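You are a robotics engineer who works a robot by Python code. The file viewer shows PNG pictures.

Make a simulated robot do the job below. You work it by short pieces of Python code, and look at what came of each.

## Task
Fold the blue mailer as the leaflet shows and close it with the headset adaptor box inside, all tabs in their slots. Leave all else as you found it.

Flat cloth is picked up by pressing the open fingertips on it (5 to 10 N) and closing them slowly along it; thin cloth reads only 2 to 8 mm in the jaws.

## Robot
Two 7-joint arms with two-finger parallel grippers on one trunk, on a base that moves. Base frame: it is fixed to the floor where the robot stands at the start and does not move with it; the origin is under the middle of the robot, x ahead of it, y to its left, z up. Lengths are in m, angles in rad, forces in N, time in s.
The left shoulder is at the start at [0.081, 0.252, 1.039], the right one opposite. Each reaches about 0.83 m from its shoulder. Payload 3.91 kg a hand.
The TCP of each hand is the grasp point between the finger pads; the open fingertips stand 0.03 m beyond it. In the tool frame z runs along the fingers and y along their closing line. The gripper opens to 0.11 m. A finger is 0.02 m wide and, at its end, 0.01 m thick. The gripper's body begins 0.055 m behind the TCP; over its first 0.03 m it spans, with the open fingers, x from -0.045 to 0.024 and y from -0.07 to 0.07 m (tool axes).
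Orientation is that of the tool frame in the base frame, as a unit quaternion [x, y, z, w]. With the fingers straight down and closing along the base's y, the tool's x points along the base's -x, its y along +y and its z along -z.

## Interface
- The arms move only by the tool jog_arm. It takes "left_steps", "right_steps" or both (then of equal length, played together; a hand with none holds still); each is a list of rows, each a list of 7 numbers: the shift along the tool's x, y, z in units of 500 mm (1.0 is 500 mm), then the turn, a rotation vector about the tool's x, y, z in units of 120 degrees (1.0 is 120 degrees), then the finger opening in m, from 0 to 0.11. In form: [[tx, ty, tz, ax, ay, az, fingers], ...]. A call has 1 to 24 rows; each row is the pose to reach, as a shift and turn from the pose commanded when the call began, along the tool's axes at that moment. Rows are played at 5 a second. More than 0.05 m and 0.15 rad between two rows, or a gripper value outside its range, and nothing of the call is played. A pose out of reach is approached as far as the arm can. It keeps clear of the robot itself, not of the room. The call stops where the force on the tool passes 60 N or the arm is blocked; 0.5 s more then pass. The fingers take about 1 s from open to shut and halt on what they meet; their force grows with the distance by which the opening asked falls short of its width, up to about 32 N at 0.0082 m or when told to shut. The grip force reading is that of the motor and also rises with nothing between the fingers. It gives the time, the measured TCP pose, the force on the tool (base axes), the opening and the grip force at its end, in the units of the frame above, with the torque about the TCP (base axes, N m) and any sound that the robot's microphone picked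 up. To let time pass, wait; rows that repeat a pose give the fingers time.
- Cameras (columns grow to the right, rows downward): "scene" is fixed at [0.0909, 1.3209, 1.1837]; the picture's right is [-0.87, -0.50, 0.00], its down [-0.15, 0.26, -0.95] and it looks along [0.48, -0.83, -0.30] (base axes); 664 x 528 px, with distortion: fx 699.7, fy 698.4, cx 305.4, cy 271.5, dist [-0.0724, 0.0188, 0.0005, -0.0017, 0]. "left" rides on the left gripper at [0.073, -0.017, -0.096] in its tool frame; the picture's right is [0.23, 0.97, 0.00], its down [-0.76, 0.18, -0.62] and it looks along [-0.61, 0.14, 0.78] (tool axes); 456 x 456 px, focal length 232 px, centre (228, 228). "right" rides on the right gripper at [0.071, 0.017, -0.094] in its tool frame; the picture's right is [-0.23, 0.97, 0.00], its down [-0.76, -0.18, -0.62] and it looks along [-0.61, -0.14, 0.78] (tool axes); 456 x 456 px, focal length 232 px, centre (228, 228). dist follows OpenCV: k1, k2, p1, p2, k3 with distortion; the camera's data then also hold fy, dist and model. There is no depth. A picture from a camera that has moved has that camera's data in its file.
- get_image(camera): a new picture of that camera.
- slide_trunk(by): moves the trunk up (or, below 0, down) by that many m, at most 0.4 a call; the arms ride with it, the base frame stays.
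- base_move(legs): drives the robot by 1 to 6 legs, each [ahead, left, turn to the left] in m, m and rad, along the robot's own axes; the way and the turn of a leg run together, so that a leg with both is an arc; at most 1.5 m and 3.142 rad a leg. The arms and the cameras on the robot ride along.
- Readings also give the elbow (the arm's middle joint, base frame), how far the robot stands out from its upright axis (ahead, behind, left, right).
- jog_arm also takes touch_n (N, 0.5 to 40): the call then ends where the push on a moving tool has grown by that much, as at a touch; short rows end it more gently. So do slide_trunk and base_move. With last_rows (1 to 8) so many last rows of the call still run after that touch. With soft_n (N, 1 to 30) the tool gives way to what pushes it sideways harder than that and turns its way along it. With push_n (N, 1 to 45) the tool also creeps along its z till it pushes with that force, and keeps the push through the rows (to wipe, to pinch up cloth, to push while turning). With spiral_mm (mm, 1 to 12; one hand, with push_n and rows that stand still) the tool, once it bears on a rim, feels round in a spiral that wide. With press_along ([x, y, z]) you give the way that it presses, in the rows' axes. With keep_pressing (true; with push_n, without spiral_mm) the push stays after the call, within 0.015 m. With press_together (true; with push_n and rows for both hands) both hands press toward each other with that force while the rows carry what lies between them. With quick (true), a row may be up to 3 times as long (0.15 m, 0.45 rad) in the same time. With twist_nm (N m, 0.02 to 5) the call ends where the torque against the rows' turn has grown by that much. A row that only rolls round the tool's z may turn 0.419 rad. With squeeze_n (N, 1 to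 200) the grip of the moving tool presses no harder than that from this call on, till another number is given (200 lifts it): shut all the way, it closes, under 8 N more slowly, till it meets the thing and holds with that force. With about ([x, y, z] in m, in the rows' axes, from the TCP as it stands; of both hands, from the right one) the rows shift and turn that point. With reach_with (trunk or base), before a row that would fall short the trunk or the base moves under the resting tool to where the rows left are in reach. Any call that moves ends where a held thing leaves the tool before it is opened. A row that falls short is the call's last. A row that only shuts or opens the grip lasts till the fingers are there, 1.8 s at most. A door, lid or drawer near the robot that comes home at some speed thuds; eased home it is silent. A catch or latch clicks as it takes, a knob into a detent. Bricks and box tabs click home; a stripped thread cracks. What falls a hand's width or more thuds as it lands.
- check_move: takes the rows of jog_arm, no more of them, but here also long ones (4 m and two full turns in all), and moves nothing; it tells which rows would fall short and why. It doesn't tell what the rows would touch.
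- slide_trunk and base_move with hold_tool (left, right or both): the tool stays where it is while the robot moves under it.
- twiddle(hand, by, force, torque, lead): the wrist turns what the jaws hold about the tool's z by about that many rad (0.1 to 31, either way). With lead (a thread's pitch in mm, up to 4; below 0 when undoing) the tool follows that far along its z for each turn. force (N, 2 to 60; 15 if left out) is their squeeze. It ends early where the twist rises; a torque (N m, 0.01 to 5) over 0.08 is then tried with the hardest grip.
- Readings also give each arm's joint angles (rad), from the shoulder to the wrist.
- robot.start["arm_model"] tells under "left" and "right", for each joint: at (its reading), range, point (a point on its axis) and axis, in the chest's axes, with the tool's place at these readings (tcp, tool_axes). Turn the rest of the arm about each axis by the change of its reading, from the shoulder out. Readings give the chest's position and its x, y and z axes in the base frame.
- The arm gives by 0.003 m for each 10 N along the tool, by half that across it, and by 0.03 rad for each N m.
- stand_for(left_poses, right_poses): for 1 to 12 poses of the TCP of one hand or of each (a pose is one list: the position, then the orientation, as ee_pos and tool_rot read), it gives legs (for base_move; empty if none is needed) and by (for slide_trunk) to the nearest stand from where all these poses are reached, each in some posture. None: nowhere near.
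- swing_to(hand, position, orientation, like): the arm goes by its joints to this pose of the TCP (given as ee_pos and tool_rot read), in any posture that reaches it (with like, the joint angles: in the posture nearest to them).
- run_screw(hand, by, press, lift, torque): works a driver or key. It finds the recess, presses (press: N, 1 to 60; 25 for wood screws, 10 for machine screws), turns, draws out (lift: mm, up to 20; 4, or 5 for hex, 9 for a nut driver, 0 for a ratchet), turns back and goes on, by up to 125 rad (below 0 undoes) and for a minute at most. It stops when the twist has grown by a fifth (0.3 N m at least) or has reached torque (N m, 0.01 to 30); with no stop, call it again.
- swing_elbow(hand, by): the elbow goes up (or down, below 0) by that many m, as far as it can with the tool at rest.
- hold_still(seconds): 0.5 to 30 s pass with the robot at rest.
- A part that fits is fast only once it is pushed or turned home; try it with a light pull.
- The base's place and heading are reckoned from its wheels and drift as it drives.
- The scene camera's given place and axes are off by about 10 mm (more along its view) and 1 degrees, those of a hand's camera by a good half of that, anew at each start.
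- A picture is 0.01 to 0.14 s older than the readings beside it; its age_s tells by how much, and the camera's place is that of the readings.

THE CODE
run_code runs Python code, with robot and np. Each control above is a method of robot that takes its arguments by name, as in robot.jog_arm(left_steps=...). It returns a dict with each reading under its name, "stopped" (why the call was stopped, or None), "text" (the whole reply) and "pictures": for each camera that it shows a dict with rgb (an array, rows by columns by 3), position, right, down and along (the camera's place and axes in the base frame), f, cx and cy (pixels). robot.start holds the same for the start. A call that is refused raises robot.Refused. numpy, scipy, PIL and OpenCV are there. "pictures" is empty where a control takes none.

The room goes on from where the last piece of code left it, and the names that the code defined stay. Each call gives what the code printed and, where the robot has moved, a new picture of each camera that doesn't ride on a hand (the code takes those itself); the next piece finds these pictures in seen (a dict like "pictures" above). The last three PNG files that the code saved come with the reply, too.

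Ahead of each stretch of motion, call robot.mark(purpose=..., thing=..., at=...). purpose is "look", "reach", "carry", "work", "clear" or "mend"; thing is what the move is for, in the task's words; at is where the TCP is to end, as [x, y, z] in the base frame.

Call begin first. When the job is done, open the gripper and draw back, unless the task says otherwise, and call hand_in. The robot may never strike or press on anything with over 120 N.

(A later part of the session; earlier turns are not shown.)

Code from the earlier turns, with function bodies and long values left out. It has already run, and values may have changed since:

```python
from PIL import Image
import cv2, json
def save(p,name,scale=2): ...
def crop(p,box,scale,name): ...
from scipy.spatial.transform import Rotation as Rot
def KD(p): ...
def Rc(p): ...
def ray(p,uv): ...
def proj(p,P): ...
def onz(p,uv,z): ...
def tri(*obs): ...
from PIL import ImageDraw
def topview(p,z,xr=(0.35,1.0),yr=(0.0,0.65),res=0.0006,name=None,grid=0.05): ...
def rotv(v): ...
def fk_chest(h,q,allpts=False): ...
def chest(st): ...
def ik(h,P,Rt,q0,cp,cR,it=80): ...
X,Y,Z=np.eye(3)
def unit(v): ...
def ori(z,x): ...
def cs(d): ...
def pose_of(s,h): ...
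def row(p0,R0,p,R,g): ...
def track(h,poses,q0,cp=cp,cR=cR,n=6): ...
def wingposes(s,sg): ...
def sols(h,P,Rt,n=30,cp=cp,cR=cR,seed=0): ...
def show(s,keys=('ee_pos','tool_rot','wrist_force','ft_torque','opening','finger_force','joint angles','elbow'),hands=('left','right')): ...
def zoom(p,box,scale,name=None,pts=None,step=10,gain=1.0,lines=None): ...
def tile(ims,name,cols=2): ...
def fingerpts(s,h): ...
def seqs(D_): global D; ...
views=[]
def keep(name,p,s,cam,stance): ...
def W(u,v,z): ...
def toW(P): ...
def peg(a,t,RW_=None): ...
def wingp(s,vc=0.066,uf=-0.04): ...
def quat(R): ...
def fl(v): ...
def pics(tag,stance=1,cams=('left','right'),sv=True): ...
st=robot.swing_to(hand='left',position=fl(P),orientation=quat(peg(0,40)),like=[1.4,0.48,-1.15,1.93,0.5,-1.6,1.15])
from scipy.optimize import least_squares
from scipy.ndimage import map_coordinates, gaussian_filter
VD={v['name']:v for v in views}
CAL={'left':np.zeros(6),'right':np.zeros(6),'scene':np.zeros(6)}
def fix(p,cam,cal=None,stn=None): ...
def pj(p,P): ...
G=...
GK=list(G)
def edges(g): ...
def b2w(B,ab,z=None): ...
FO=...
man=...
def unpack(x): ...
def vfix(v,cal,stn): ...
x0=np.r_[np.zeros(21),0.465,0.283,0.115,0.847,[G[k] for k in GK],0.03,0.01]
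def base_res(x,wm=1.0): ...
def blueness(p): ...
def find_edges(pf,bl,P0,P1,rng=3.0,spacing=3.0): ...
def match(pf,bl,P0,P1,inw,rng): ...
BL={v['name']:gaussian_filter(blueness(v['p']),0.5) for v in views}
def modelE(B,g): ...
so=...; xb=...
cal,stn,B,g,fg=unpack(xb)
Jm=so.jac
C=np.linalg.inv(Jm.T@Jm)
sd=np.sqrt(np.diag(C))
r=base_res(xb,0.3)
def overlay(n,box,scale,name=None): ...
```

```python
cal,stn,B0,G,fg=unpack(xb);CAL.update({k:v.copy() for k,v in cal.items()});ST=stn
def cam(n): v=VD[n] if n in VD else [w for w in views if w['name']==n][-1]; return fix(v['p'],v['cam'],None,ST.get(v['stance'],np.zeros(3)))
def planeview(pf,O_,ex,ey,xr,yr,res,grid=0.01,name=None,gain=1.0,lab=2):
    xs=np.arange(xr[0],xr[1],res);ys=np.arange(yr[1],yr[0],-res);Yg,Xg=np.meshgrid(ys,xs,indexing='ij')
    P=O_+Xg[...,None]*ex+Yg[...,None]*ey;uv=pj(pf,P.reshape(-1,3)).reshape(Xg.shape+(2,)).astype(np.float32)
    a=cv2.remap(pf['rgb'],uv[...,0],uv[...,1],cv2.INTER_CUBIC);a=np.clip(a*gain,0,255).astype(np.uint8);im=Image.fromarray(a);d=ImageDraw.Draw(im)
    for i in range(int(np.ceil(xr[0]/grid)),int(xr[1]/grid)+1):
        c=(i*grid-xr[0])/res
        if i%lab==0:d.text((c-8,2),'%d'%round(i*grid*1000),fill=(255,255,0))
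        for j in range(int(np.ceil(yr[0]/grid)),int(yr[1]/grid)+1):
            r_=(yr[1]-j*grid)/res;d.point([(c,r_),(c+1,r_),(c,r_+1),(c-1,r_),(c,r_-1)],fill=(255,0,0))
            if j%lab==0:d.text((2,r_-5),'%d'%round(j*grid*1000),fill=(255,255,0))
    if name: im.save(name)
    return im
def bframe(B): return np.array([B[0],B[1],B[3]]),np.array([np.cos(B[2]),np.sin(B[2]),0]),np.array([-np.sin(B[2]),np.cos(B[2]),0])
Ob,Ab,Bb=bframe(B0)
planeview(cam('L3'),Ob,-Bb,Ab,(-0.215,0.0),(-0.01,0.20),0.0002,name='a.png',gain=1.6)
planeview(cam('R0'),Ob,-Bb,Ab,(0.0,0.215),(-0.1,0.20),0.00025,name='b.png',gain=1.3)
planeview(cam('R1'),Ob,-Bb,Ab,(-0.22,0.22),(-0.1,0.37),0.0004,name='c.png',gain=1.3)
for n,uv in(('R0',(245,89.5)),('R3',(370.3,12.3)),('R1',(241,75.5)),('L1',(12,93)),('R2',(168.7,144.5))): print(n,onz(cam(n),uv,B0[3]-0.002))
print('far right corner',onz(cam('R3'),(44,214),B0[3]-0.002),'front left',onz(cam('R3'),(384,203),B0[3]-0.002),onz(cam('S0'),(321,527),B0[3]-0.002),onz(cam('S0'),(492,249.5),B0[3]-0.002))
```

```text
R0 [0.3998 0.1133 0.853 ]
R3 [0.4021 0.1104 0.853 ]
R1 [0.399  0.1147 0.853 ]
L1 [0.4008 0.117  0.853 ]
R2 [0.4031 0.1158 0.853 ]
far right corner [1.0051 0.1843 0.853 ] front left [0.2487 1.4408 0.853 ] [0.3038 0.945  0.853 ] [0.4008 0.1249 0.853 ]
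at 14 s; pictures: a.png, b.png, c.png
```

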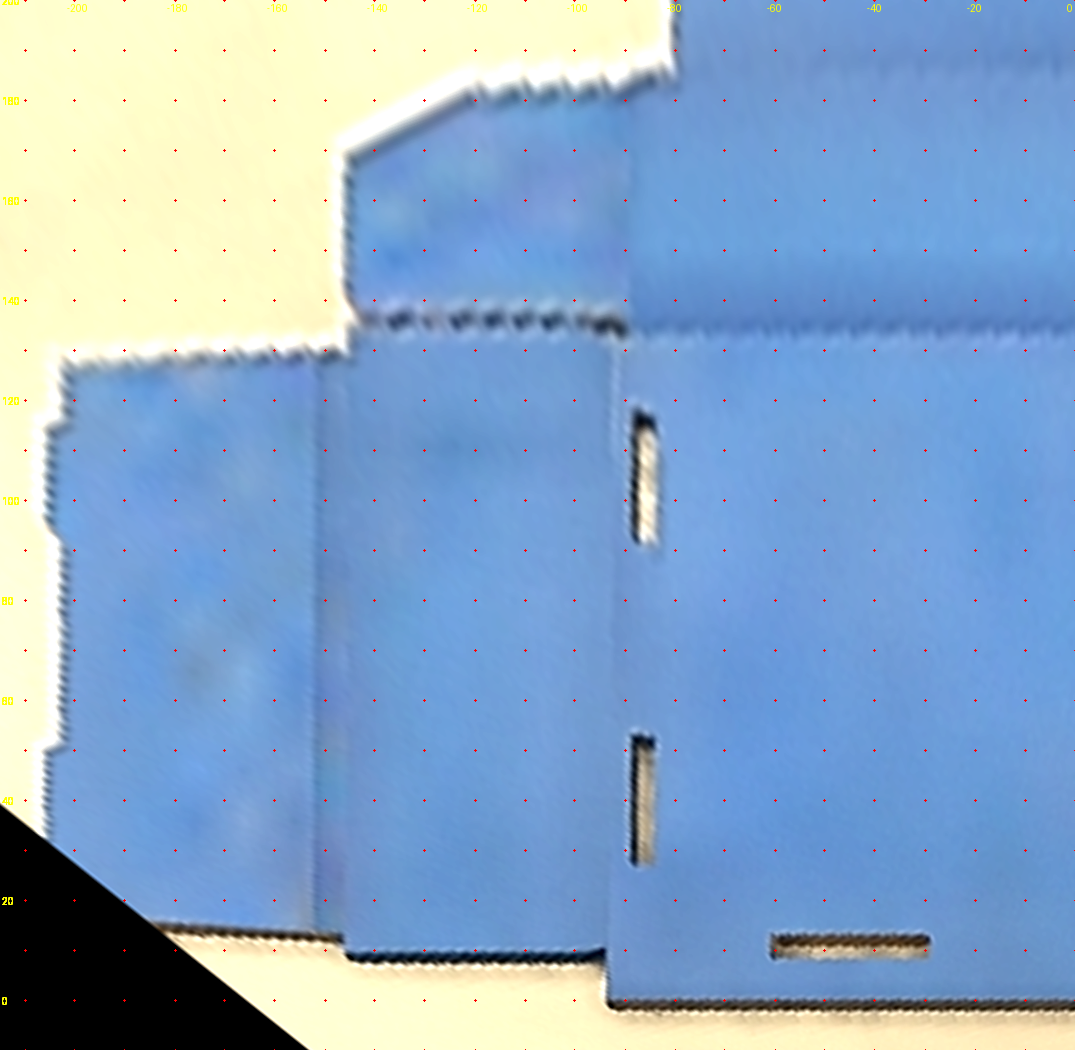

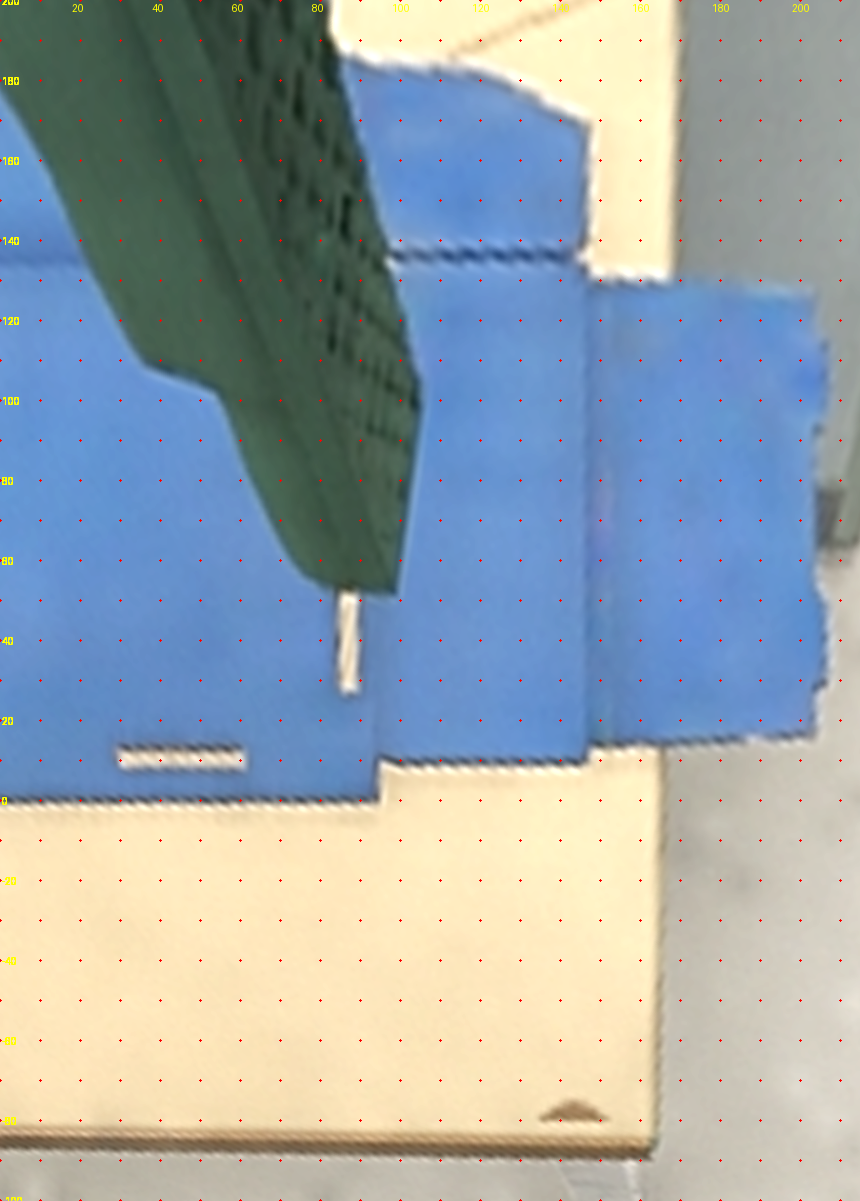

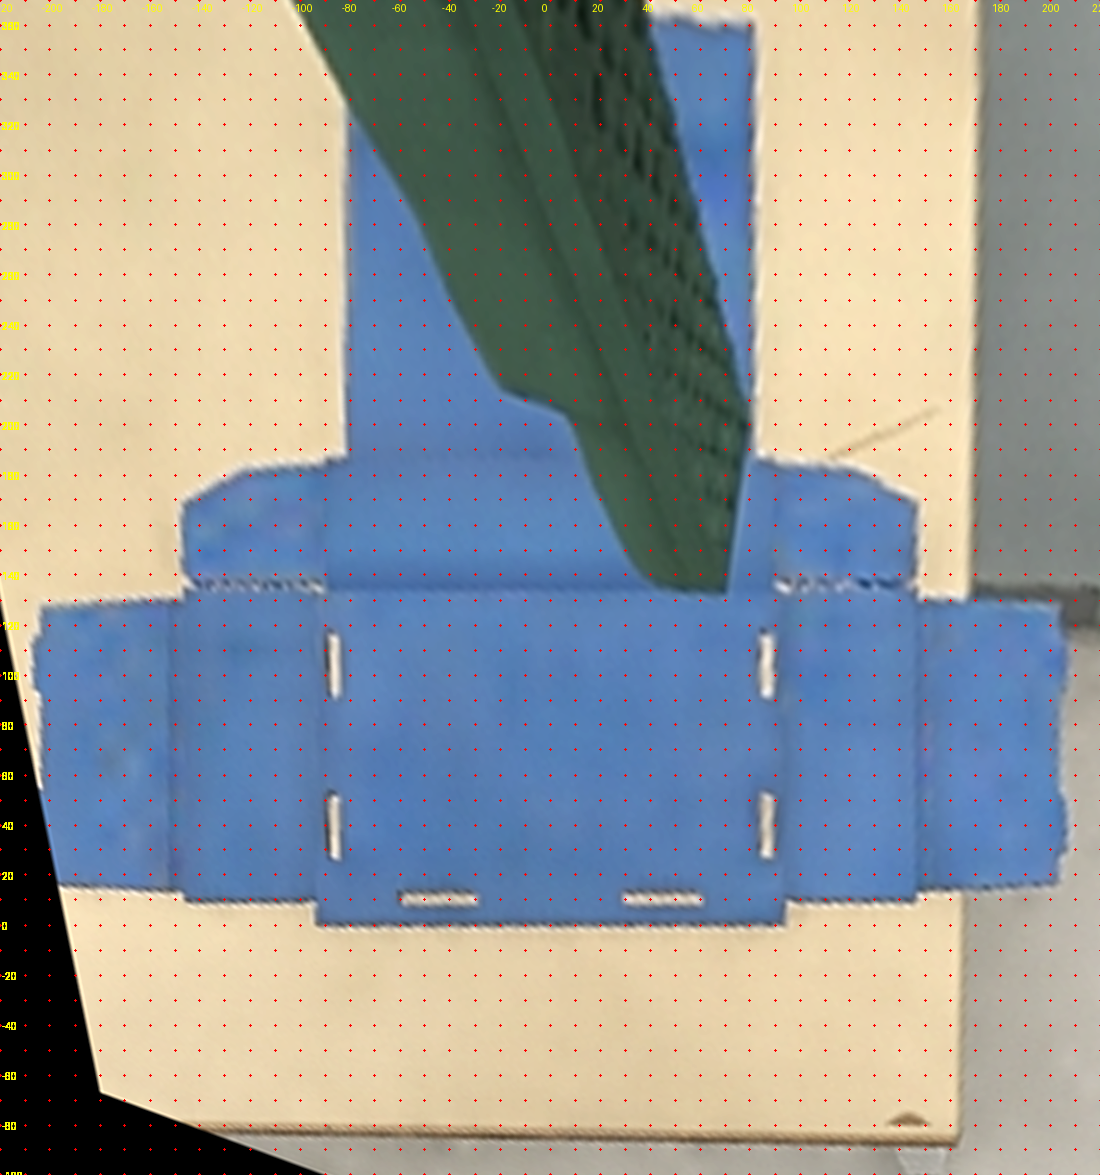

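```python
psi=0.116;O=np.array([0.4005,0.114,0.0])
U=np.array([np.cos(psi),np.sin(psi),0]);V=np.array([-np.sin(psi),np.cos(psi),0]);RW=np.stack([U,V,Z],1)
zt=0.855;TIP=0.0285
from scipy.spatial.transform import Slerp
from scipy.interpolate import PchipInterpolator
def cur(h): 
    p,R=pose_of(st,h);return p,R,st[h+'_opening']
def resample(keys,vmax=0.04,wmax=0.13,n=None,ease=True,smooth=True):
    # keys: list of (p,R,g); returns evenly timed poses after the first key
    P=np.array([k[0] for k in keys]);Rs=Rot.from_matrix(np.array([k[1] for k in keys]));Gs=np.array([k[2] for k in keys])
    d=[max(np.linalg.norm(P[i+1]-P[i])/vmax,(Rs[i+1]*Rs[i].inv()).magnitude()/wmax,abs(Gs[i+1]-Gs[i])/0.03,1e-3) for i in range(len(keys)-1)]
    T=np.r_[0,np.cumsum(d)]
    if n is None: n=max(1,int(np.ceil(T[-1]*(1.1 if ease else 1)+(0.5 if ease else 0))))
    w=np.ones(n)
    if ease and n>=4: w[0]=w[-1]=0.5
    t=np.minimum(np.cumsum(w)/w.sum()*T[-1],T[-1])
    Pi=PchipInterpolator(T,P)(t) if smooth and len(keys)>2 else np.stack([np.interp(t,T,P[:,j]) for j in range(3)],1)
    return list(zip(Pi,Slerp(T,Rs)(t).as_matrix(),np.interp(t,T,Gs)))
def rows_of(ref,poses): return [[float(v) for v in row(ref[0],ref[1],p,R,min(max(g,0),0.11))] for p,R,g in poses]
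GR={'left':0.11,'right':0.11}
def play(left=None,right=None,ref=None,**kw):
    global st
    seq={h:s for h,s in(('left',left),('right',right)) if s is not None};n=max(len(s) for s in seq.values())
    refs={h:(ref[h] if ref and h in ref else cur(h)) for h in seq}
    for h in seq: seq[h]=list(seq[h])+[seq[h][-1]]*(n-len(seq[h]))
    k=0
    while k<n:
        m=min(24,n-k)
        st=robot.jog_arm(**{h+'_steps':rows_of(refs[h],seq[h][k:k+m]) for h in seq},**kw)
        for h in seq: refs[h]=seq[h][k+m-1];GR[h]=float(seq[h][k+m-1][2])
        k+=m
        if st['stopped']: print('STOPPED',st['stopped']);break
    return st
def path(h,keys,**kw):
    p,R,_=cur(h);return resample([(p,R,GR[h])]+keys,**kw)
def check(left=None,right=None):
    a={}
    for h,s in(('left',left),('right',right)):
        if s is not None:
            idx=np.unique(np.round(np.linspace(0,len(s)-1,min(24,len(s)))).astype(int));a[h+'_steps']=rows_of(cur(h),[s[i] for i in idx])
    print(robot.check_move(**a)['text'])
def brief(hands=('left','right')):
    print('t',st['time_s'],'stopped',st['stopped'],{k:v for k,v in st.items() if 'sound' in k or 'mean' in k or 'heard' in k})
    for h in hands:
        p,R,g=cur(h);print(' ',h,'W',toW(p),'z',RW.T@R[:,2],'F(W)',RW.T@np.array(st[h+'_wrist_force']),'T',st[h+'_ft_torque'],'open',g,'grip',st[h+'_finger_force'],'q',np.round(st[h+'_joint angles'],2))
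print('blank in W',toW(Ob),B0[2]-psi)
Rb=np.stack([Ab,Bb,Z],1);Rh=peg(0,40,Rb)
cpt=Ob+0.062*Ab
Ptouch=cpt-Rh@np.array([0.01,0,TIP])
robot.mark(purpose='reach',thing='blue mailer',at=fl(Ptouch))
seq=path('left',[(Ptouch+0.012*Z,Rh,0.06)],vmax=0.03);check(left=seq)
play(left=seq);brief(['left'])
p,R,g=cur('left')
play(left=[(p-Z*0.003*k,R,0.06) for k in range(1,9)],touch_n=4);print(st['text']);brief(['left'])
pics('4')
```

```text
blank in W [0.0829 0.163  0.855 ] 0.016223637700030366
every row is in reach
t 14.9 stopped None {}
  left W [0.1326 0.1616 0.8968] z [ 0.6421  0.0086 -0.7665] F(W) [-0.3279  0.6423 -0.3   ] T [0.0, 0.0, 0.0] open 0.0597 grip 0.0 q [ 1.32  0.38 -1.15  1.58  0.39 -1.37  1.08]
STOPPED stopped in row 7 (left hand): the force on the tool changed by as much as was asked; the commanded pose now lies on the row's line, as far along as the tool got
time_s: 16.8
left_ee_pos: [0.5155, 0.2909, 0.8825]
left_tool_rot: [-0.061, 0.938, 0.022, 0.341]
left_wrist_force: [0.9, -0.5, 0.1]
left_ft_torque: [0.04, -0.03, -0.02]
left_opening: 0.0597
left_finger_force: 0.0
left_joint angles: [1.299, 0.37, -1.154, 1.552, 0.368, -1.339, 1.08]
left_elbow: [0.1852, 0.5053, 1.0101]
right_ee_pos: [0.5047, 0.045, 0.9802]
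right_tool_rot: [-0.535, 0.753, 0.224, 0.313]
right_wrist_force: [-0.3, 0.5, 0.5]
right_ft_torque: [0.02, -0.03, 0.04]
right_opening: 0.11
right_finger_force: 0.1
right_joint angles: [1.436, 0.731, -1.07, 1.627, 1.513, -1.0, -0.426]
right_elbow: [0.2441, -0.2957, 1.0749]
left joints allow a turn about the tool's z of: [5.061, -2.793]
trunk travel left (down, up): [-0.448, 0.066]
robot x, y, heading: [-0.091, 0.1238, 0.104]
stands out: [0.653, 0.28, 0.423, 0.534]
chest position: [-0.0589, 0.1292, 1.1967]
chest axes: [[0.9289, 0.0954, -0.3577], [-0.1022, 0.9948, 0.0], [0.3559, 0.0365, 0.9338]]
stopped in row 7 (left hand): the force on the tool changed by as much as was asked; the commanded pose now lies on the row's line, as far along as the tool got
t 16.8 stopped stopped in row 7 (left hand): the force on the tool changed by as much as was asked; the commanded pose now lies on the row's line, as far along as the tool got {}
  left W [0.1347 0.1624 0.8825] z [ 0.6421  0.0086 -0.7665] F(W) [ 0.8361 -0.6008  0.1   ] T [0.04, -0.03, -0.02] open 0.0597 grip 0.0 q [ 1.3   0.37 -1.15  1.55  0.37 -1.34  1.08]
at 17 s; pictures: scene, l.png, r.png
```

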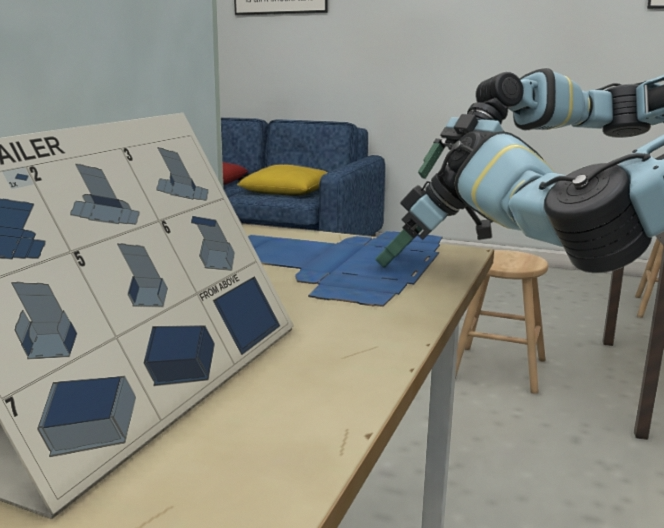

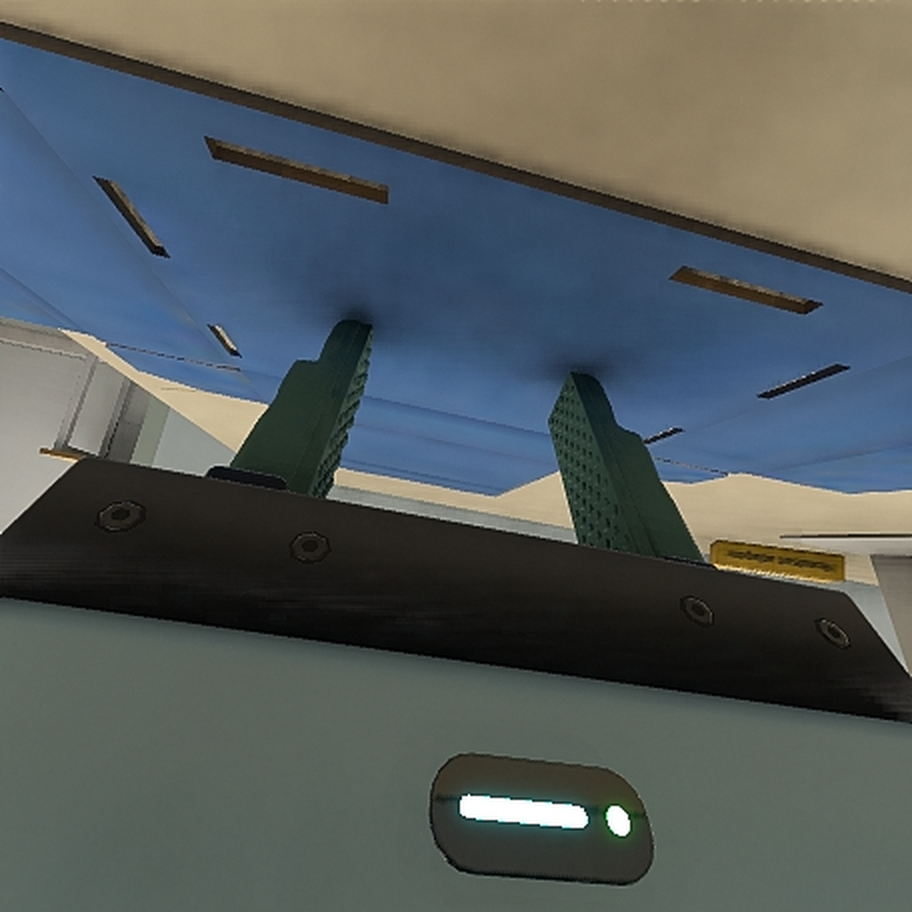

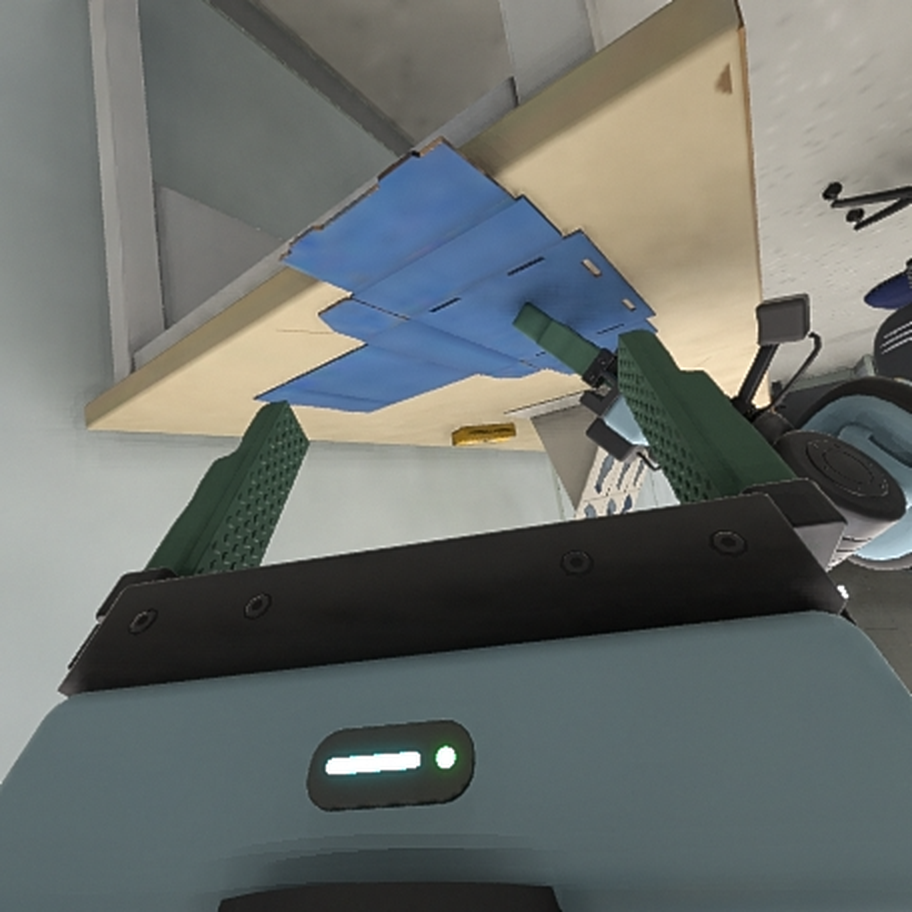

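```python
TIP=0.0275
c_,e_=tri((cam('R4'),(391.5,159)),(fix(seen['scene'],'scene',None,ST[0]),(484,229)));p,R,g=cur('left');print('camera housing in tool',R.T@(c_-p),e_)
Ot=W(-0.040,0.060,zt);dR=rotv(Z*(psi-B0[2]))
pt=Ot+dR@(p-Ob)
robot.mark(purpose='carry',thing='blue mailer',at=fl(pt))
seq=[(p,R,0.06)]*2+resample([(p,R,0.06),(pt,dR@R,0.06)],vmax=0.014)
print(len(seq))
play(left=seq,push_n=8,press_along=fl(R.T@(-Z)),keep_pressing=True);print(st['text']);brief(['left'])
pics('5')
```

```text
camera housing in tool [ 0.0795 -0.0202 -0.1156] [0.0001, 0.0001]
16
time_s: 20.4
left_ee_pos: [0.4069, 0.1735, 0.8828]
left_tool_rot: [-0.054, 0.937, 0.019, 0.346]
left_wrist_force: [2.1, 2.9, 7.6]
left_still pressing with: 8
left_ft_torque: [0.17, -0.15, 0.01]
left_opening: 0.0601
left_finger_force: 0.8
left_joint angles: [1.178, 0.195, -1.251, 1.799, 0.161, -1.651, 1.274]
left_elbow: [0.1754, 0.4456, 0.97]
right_ee_pos: [0.5047, 0.0452, 0.9803]
right_tool_rot: [-0.535, 0.753, 0.224, 0.313]
right_wrist_force: [0.2, -0.7, 0.5]
right_ft_torque: [0.01, 0.0, -0.01]
right_opening: 0.11
right_finger_force: 0.0
right_joint angles: [1.436, 0.731, -1.07, 1.627, 1.513, -1.0, -0.426]
right_elbow: [0.2441, -0.2957, 1.0749]
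left joints allow a turn about the tool's z of: [5.061, -2.269]
trunk travel left (down, up): [-0.448, 0.066]
robot x, y, heading: [-0.0911, 0.1238, 0.104]
stands out: [0.653, 0.28, 0.349, 0.534]
chest position: [-0.059, 0.1295, 1.1968]
chest axes: [[0.929, 0.0954, -0.3575], [-0.1022, 0.9948, -0.0002], [0.3556, 0.0367, 0.9339]]
t 20.4 stopped None {}
  left W [0.0132 0.0584 0.8828] z [ 0.6498 -0.0023 -0.7601] F(W) [2.4215 2.6375 7.6   ] T [0.17, -0.15, 0.01] open 0.0601 grip 0.8 q [ 1.18  0.2  -1.25  1.8   0.16 -1.65  1.27]
at 20 s; pictures: scene, l.png, r.png
```

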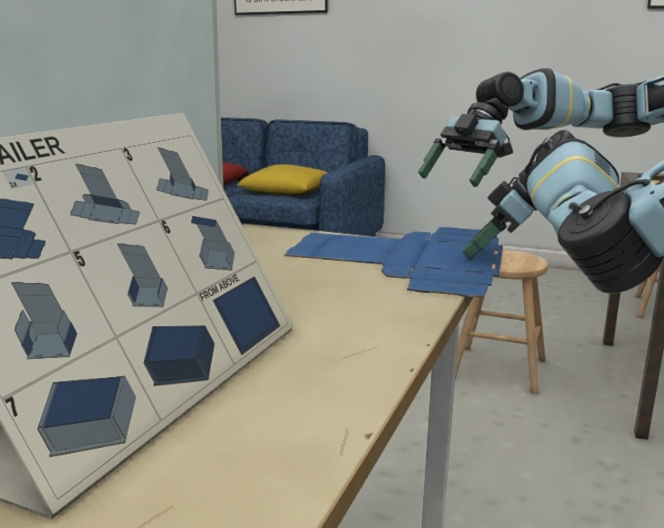

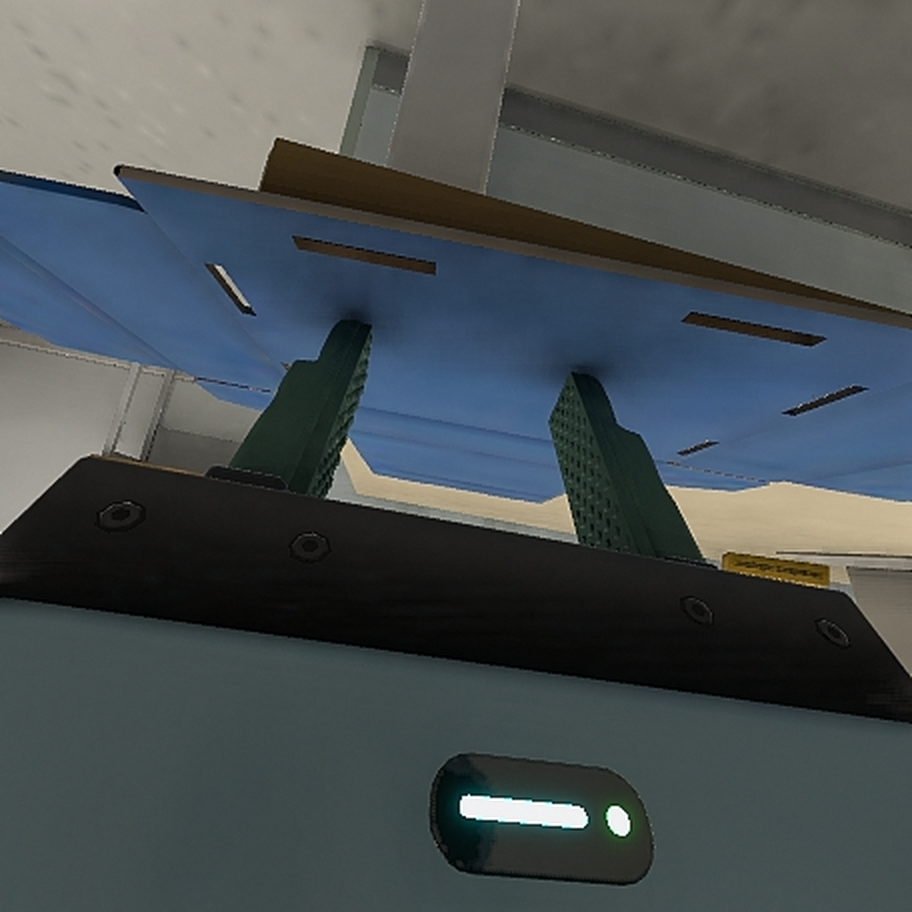

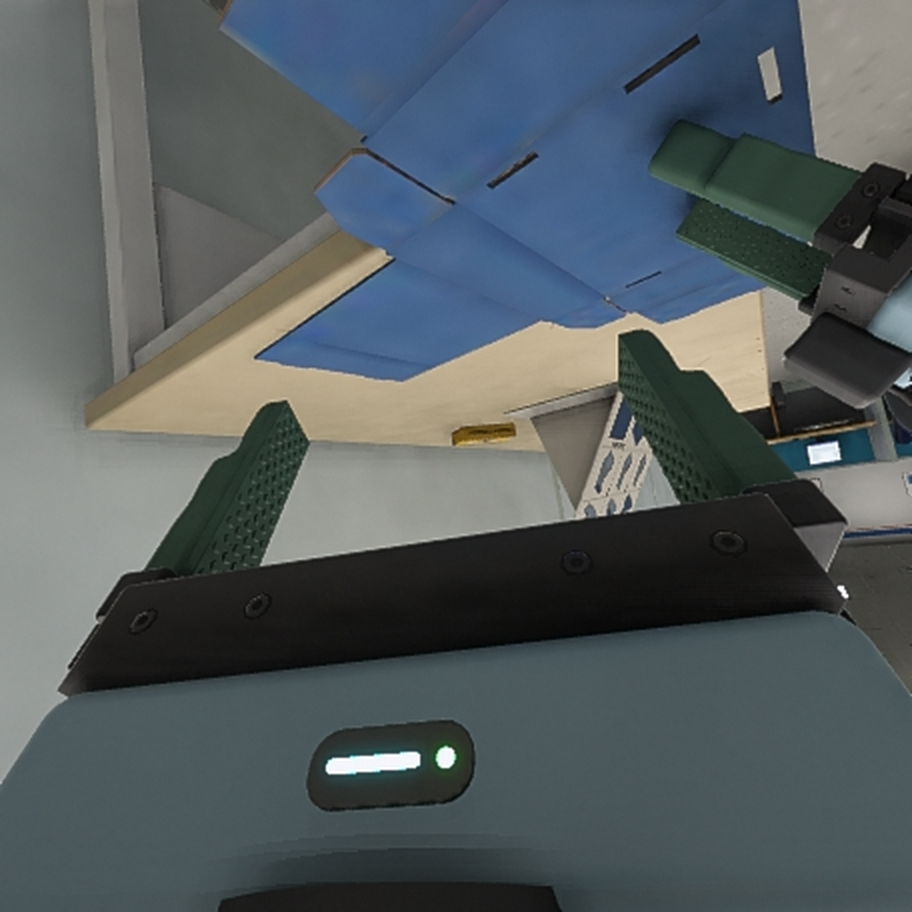

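```python
def fitB(names,B,use=None,rngs=(8,4,2,2),manual=None,freez=False):
    B=np.array(B,float);pf={n:cam(n) for n in names};bl={n:gaussian_filter(blueness(pf[n]),0.5) for n in names}
    mk=lambda x:np.r_[x[:3],x[3] if freez else B[3]]
    if manual:
        B[:]=mk(least_squares(lambda x:np.concatenate([(pj(cam(n),b2w(mk(x),[ab]))[0]-uv) for n,ab,uv in manual]),B,x_scale=0.01).x)
    for rng in rngs:
        P0,P1,inw=modelE(B,G);idx=np.arange(len(P0)) if use is None else np.array(use);M={}
        for n in names:
            m=match(pf[n],bl[n],P0[idx],P1[idx],inw[idx],rng)
            if len(m)>3:M[n]=[np.array([a[j] for a in m]) for j in range(4)]
        def f(x,det=False):
            P0,P1,_=modelE(mk(x),G);P0=P0[idx];P1=P1[idx];r=[];dd={}
            for n,(i,t,uv,nn) in M.items():
                e=((pj(pf[n],P0[i]+t[:,None]*(P1[i]-P0[i]))-uv)*nn).sum(1);r+=list(e);dd[n]=(len(e),round(float(np.median(np.abs(e))),2))
            return dd if det else np.array(r)
        B=mk(least_squares(f,B,x_scale=0.01,loss='cauchy',f_scale=0.7).x)
    print(f(B,True),'W',toW([B[0],B[1],B[3]]),'yaw',round(B[2]-psi,4));return B
S5=seen['scene'];keep('S5',S5,st,'scene',0)
B1=fitB(['L5','R5','S5'],[Ot[0],Ot[1],psi,zt],manual=[('L5',(0,-0.0937),(58,87)),('L5',(0.0083,0.0608),(412,169.5)),('R5',(0.357,-0.0817),(128,178))],rngs=(4,2,2))
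def ov(n,B,box,scale,name):
    P0,P1,_=modelE(B,G);pf=cam(n);return zoom(pf,box,scale,name,lines=[pj(pf,np.array([a,b])) for a,b in zip(P0,P1) if min((a-pf['position'])@pf['along'],(b-pf['position'])@pf['along'])>0.02],step=20)
ov('R5',B1,(0,0,456,230),3,'a.png');
```

```text
{'L5': (332, 0.25), 'R5': (144, 0.51), 'S5': (80, 0.49)} W [-0.0242  0.0706  0.855 ] yaw 0.104
at 20 s; pictures: a.png
```

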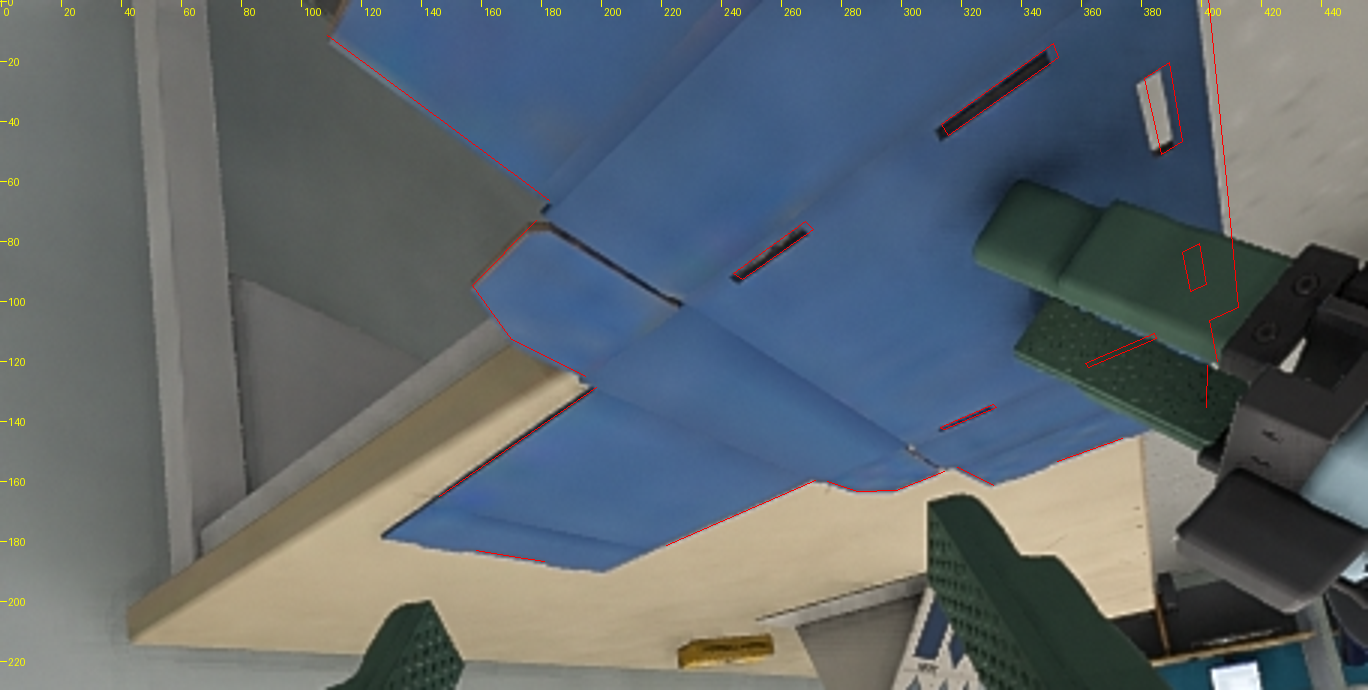

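```python
p,R,g=cur('left');cpt=p+R@np.array([0.01,0,TIP]);Ob,Ab,Bb=bframe(B1);ab=np.array([(cpt-Ob)@Ab,(cpt-Ob)@Bb]);print('contact in blank',ab)
dR=rotv(Z*(psi-B1[2]-0.006));ct=W(toW(cpt)[0]+0.001,0.0585+ab[1],cpt[2]);pt=ct+dR@(p-cpt)
robot.mark(purpose='carry',thing='blue mailer',at=fl(pt))
seq=[(p,R,0.06)]*3+resample([(p,R,0.06),(pt,dR@R,0.06)],vmax=0.005,wmax=0.02)
play(left=seq,push_n=17,press_along=fl(R.T@(-Z)),keep_pressing=True);brief(['left'])
pics('6',sv=False);keep('S6',robot.get_image(camera='scene')['pictures']['scene'],st,'scene',0)
o=W(toW(ct)[0]-ab[0],0.06,zt)
B2=fitB(['L6','R6','S6'],[o[0],o[1],psi,zt],rngs=(10,6,3,2))
ov('R6',B2,(0,0,456,230),3,'a.png');ov('L6',B2,(0,50,456,280),3,'b.png');
```

```text
contact in blank [ 0.0462 -0.0172]
t 22.7 stopped None {}
  left W [0.0118 0.0441 0.8819] z [ 0.6466 -0.0603 -0.7604] F(W) [-1.0606  8.1777 16.4   ] T [0.13, -0.11, 0.25] open 0.0597 grip 0.0 q [ 1.19  0.19 -1.26  1.78  0.18 -1.59  1.21]
{'L6': (286, 0.25), 'R6': (161, 0.46), 'S6': (76, 0.49)} W [-0.024   0.0574  0.855 ] yaw 0.0502
at 23 s; pictures: scene, a.png, b.png
```

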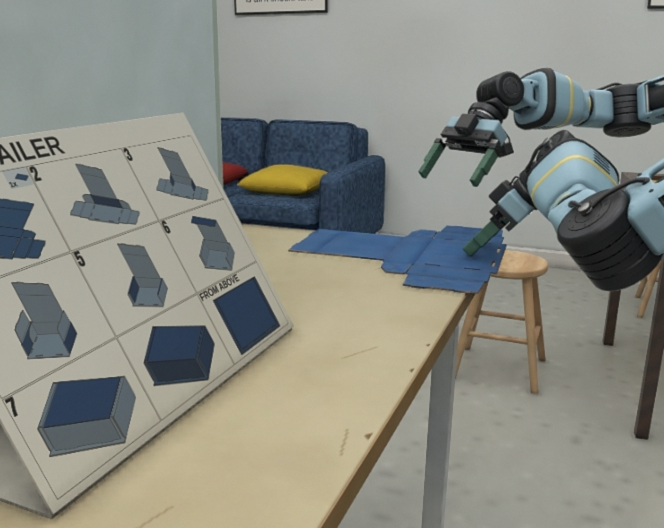

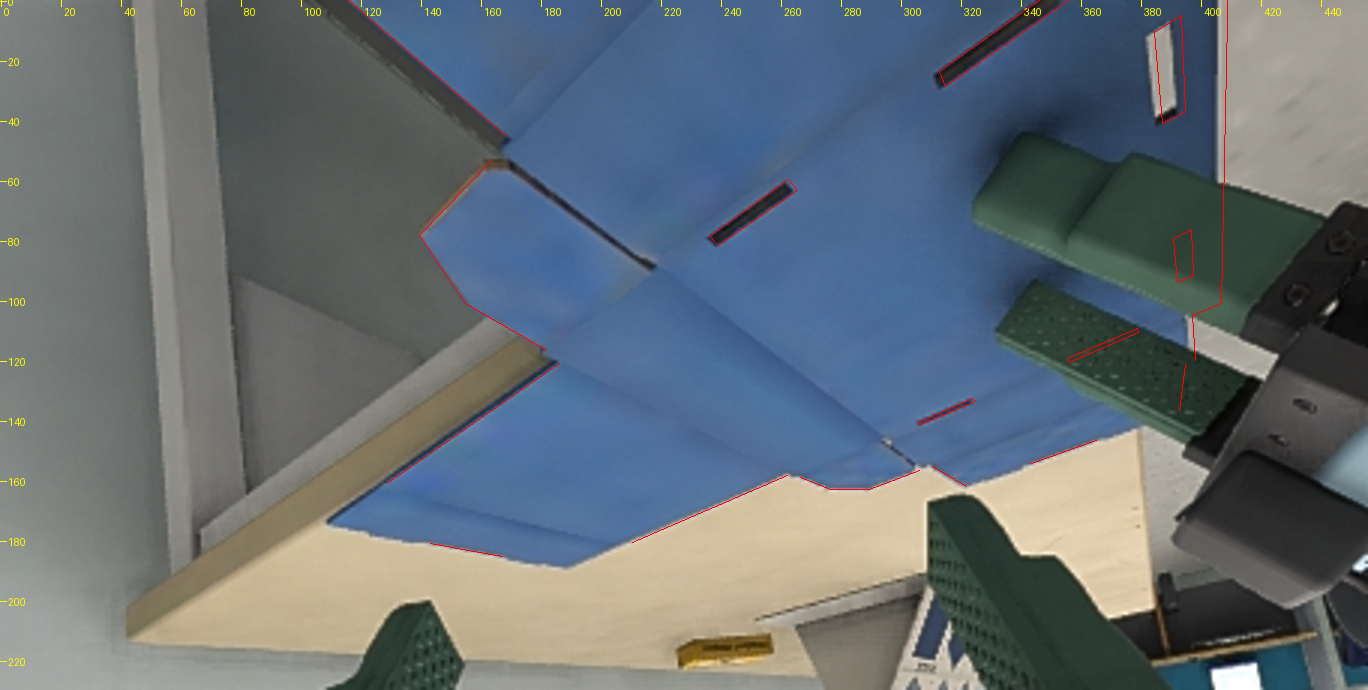

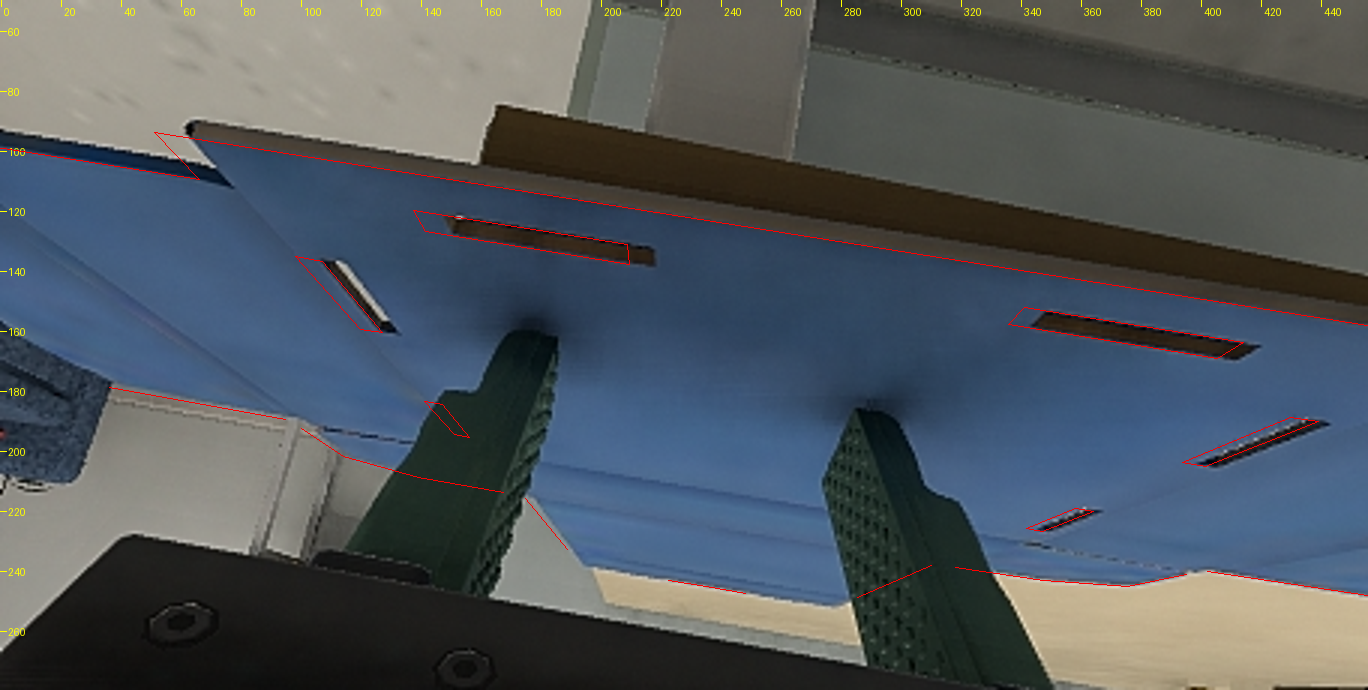

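```python
B2=fitB(['L6','R6','S6'],B2,manual=[('L6',(0,-0.0937),(64,94.5)),('L6',(0.0083,0.0608),(419,165)),('R6',(0.357,-0.0817),(109,174))],rngs=(3,2,2))
BL_=fitB(['L6'],B2,rngs=(3,2));BR_=fitB(['R6'],B2,rngs=(5,3,2))
print('lid right edge',[toW(x) for x in b2w(B2,[(0.19,-0.0817),(0.23,-0.0817),(0.3,-0.0817)])])
print('table edge',[toW(onz(cam('R6'),uv,zt-0.002)) for uv in((44,213),(110,170),(160,133))],[toW(onz(cam('R3'),uv,zt-0.002)) for uv in((120,166),(160,141),(250,87),(290,61))])
planeview(cam('R6'),W(0,0,zt-0.001),-V,U,(-0.2,0.16),(-0.05,0.36),0.0004,name='a.png',gain=1.3);
```

```text
{'L6': (298, 0.25), 'R6': (157, 0.43), 'S6': (77, 0.55)} W [-0.024   0.0575  0.855 ] yaw 0.0504
{'L6': (308, 0.24)} W [-0.0242  0.0597  0.855 ] yaw 0.0488
{'R6': (182, 0.34)} W [-0.022   0.0579  0.855 ] yaw 0.0396
lid right edge [array([ 0.1699, -0.0146,  0.855 ]), array([ 0.2098, -0.0126,  0.855 ]), array([ 0.2797, -0.009 ,  0.855 ])]
table edge [array([ 0.5936, -0.0059,  0.853 ]), array([ 0.325 , -0.0101,  0.853 ]), array([ 0.2047, -0.0178,  0.853 ])] [array([ 0.3089, -0.0037,  0.853 ]), array([ 0.2209, -0.0043,  0.853 ]), array([ 0.0965, -0.0027,  0.853 ]), array([ 0.0579, -0.0043,  0.853 ])]
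at 23 s; pictures: a.png
```

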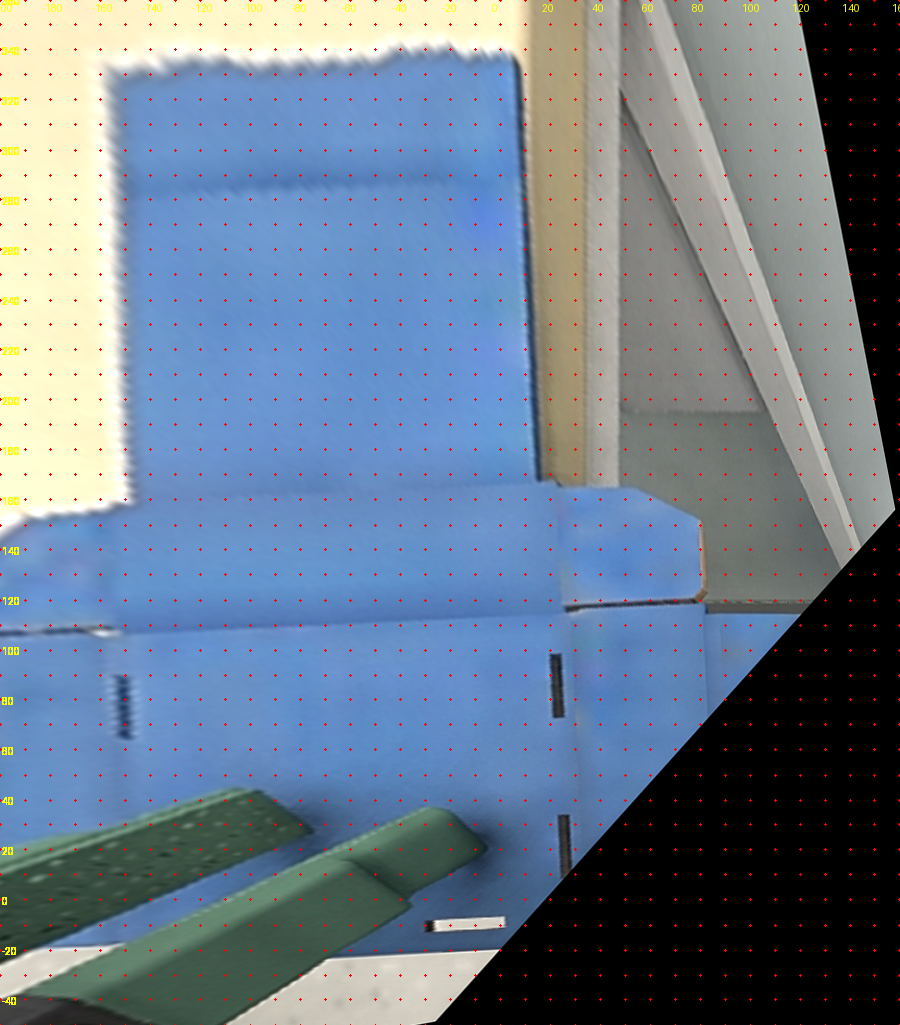

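```python
p,R,g=cur('left');cpt=p+R@np.array([0.01,0,TIP])
dR=rotv(Z*(-0.05));ct=cpt-0.0125*V;pt=ct+dR@(p-cpt)
robot.mark(purpose='carry',thing='blue mailer',at=fl(pt))
seq=resample([(p,R,0.06),(pt,dR@R,0.06)],vmax=0.003,wmax=0.02)
play(left=seq,push_n=17,press_along=fl(R.T@(-Z)),keep_pressing=True);brief(['left'])
def allpics(tag,sv=False):
    pics(tag,sv=sv);p=robot.get_image(camera='scene')['pictures']['scene'];keep('S'+tag,p,st,'scene',0);globals()['S'+tag]=p
allpics('7')
o=W(-0.023,0.047,zt)
B3=fitB(['R7'],[o[0],o[1],psi+0.025,zt],rngs=(12,8,4,2));fitB(['L7'],B3,rngs=(8,4,2))
planeview(cam('R7'),W(0,0,zt-0.001),-V,U,(-0.2,0.16),(-0.05,0.36),0.0004,name='a.png',gain=1.3);
```

```text
t 24.1 stopped None {}
  left W [0.0138 0.0333 0.8811] z [ 0.645 -0.097 -0.758] F(W) [-0.8022  6.9395 16.8   ] T [0.37, -0.15, 0.22] open 0.0601 grip 0.6 q [ 1.19  0.17 -1.27  1.77  0.19 -1.56  1.18]
{'R7': (151, 0.36)} W [-0.0213  0.0483  0.855 ] yaw 0.0141
{'L7': (328, 0.25)} W [-0.0231  0.0508  0.855 ] yaw 0.0219
at 24 s; pictures: scene, a.png
```

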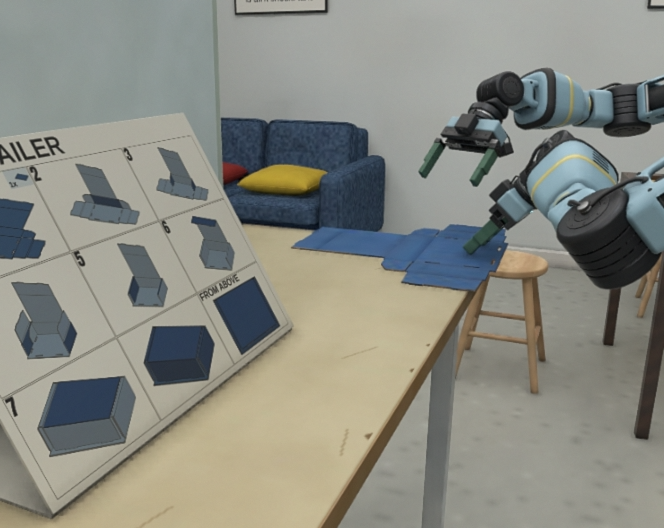

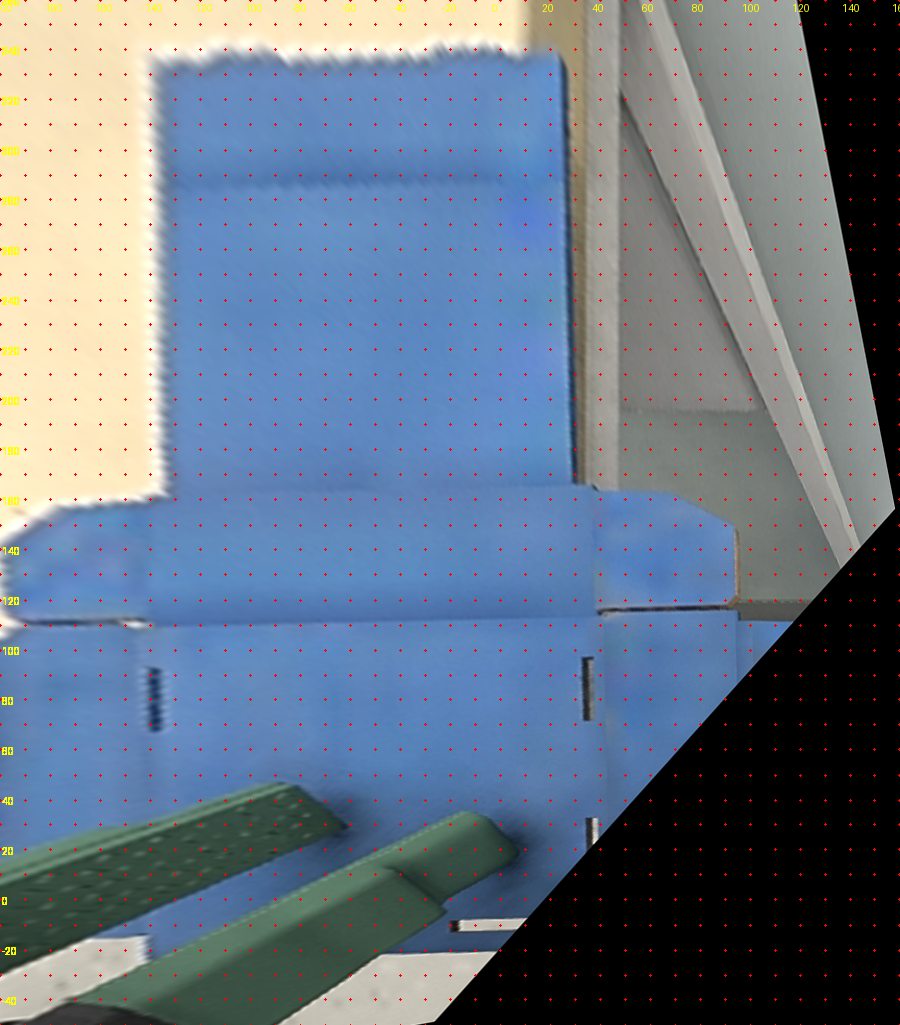

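```python
Bc=B3.copy();Ob,Ab,Bb=bframe(Bc);Rb=np.stack([Ab,Bb,Z],1)
def Bp(a,b,h): return Ob+a*Ab+b*Bb+h*Z
AH=0.134;HH=-0.001
Rp=peg(70,43,Rb)
def pegpose(th,s=0.007,d=0.078,gap=0.0):
    c,s_=cs(th);n=-s_*Ab+c*Z;e=c*Ab+s_*Z;off=0.011*abs(s_)+0.0147*abs(c)+0.001+gap
    C=Bp(AH,-0.0817,HH)+d*e-off*n
    return C+(s-TIP)*Rp[:,2]
P0_=pegpose(0,gap=0.005);Ppre=P0_-0.035*Rp[:,2]
arc=[(pegpose(th,s=np.interp(th,[0,25,70],[0.007,0.007,0.022])),Rp,0.0) for th in range(0,121,10)]
robot.mark(purpose='reach',thing='blue mailer (back wall)',at=fl(P0_))
seq=path('right',[(Ppre,Rp,0.0)],vmax=0.025)
check(right=seq+[(P0_,Rp,0)]+arc)
play(right=seq);brief()
allpics('8',sv=True)
```

```text
every row is in reach
t 26.4 stopped None {}
  left W [0.0126 0.0306 0.8815] z [ 0.645  -0.1003 -0.7576] F(W) [-0.6065  4.2991 18.    ] T [0.29, -0.19, 0.23] open 0.0601 grip 0.9 q [ 1.19  0.17 -1.27  1.77  0.19 -1.55  1.18]
  right W [ 0.1792 -0.0661  0.8725] z [ 0.2257  0.6457 -0.7294] F(W) [ 0.9586 -0.4137  0.4   ] T [0.02, 0.02, 0.03] open 0.0001 grip 24.1 q [ 1.43  0.36 -1.04  0.87  1.64 -1.04 -1.04]
at 26 s; pictures: scene, l.png, r.png
```

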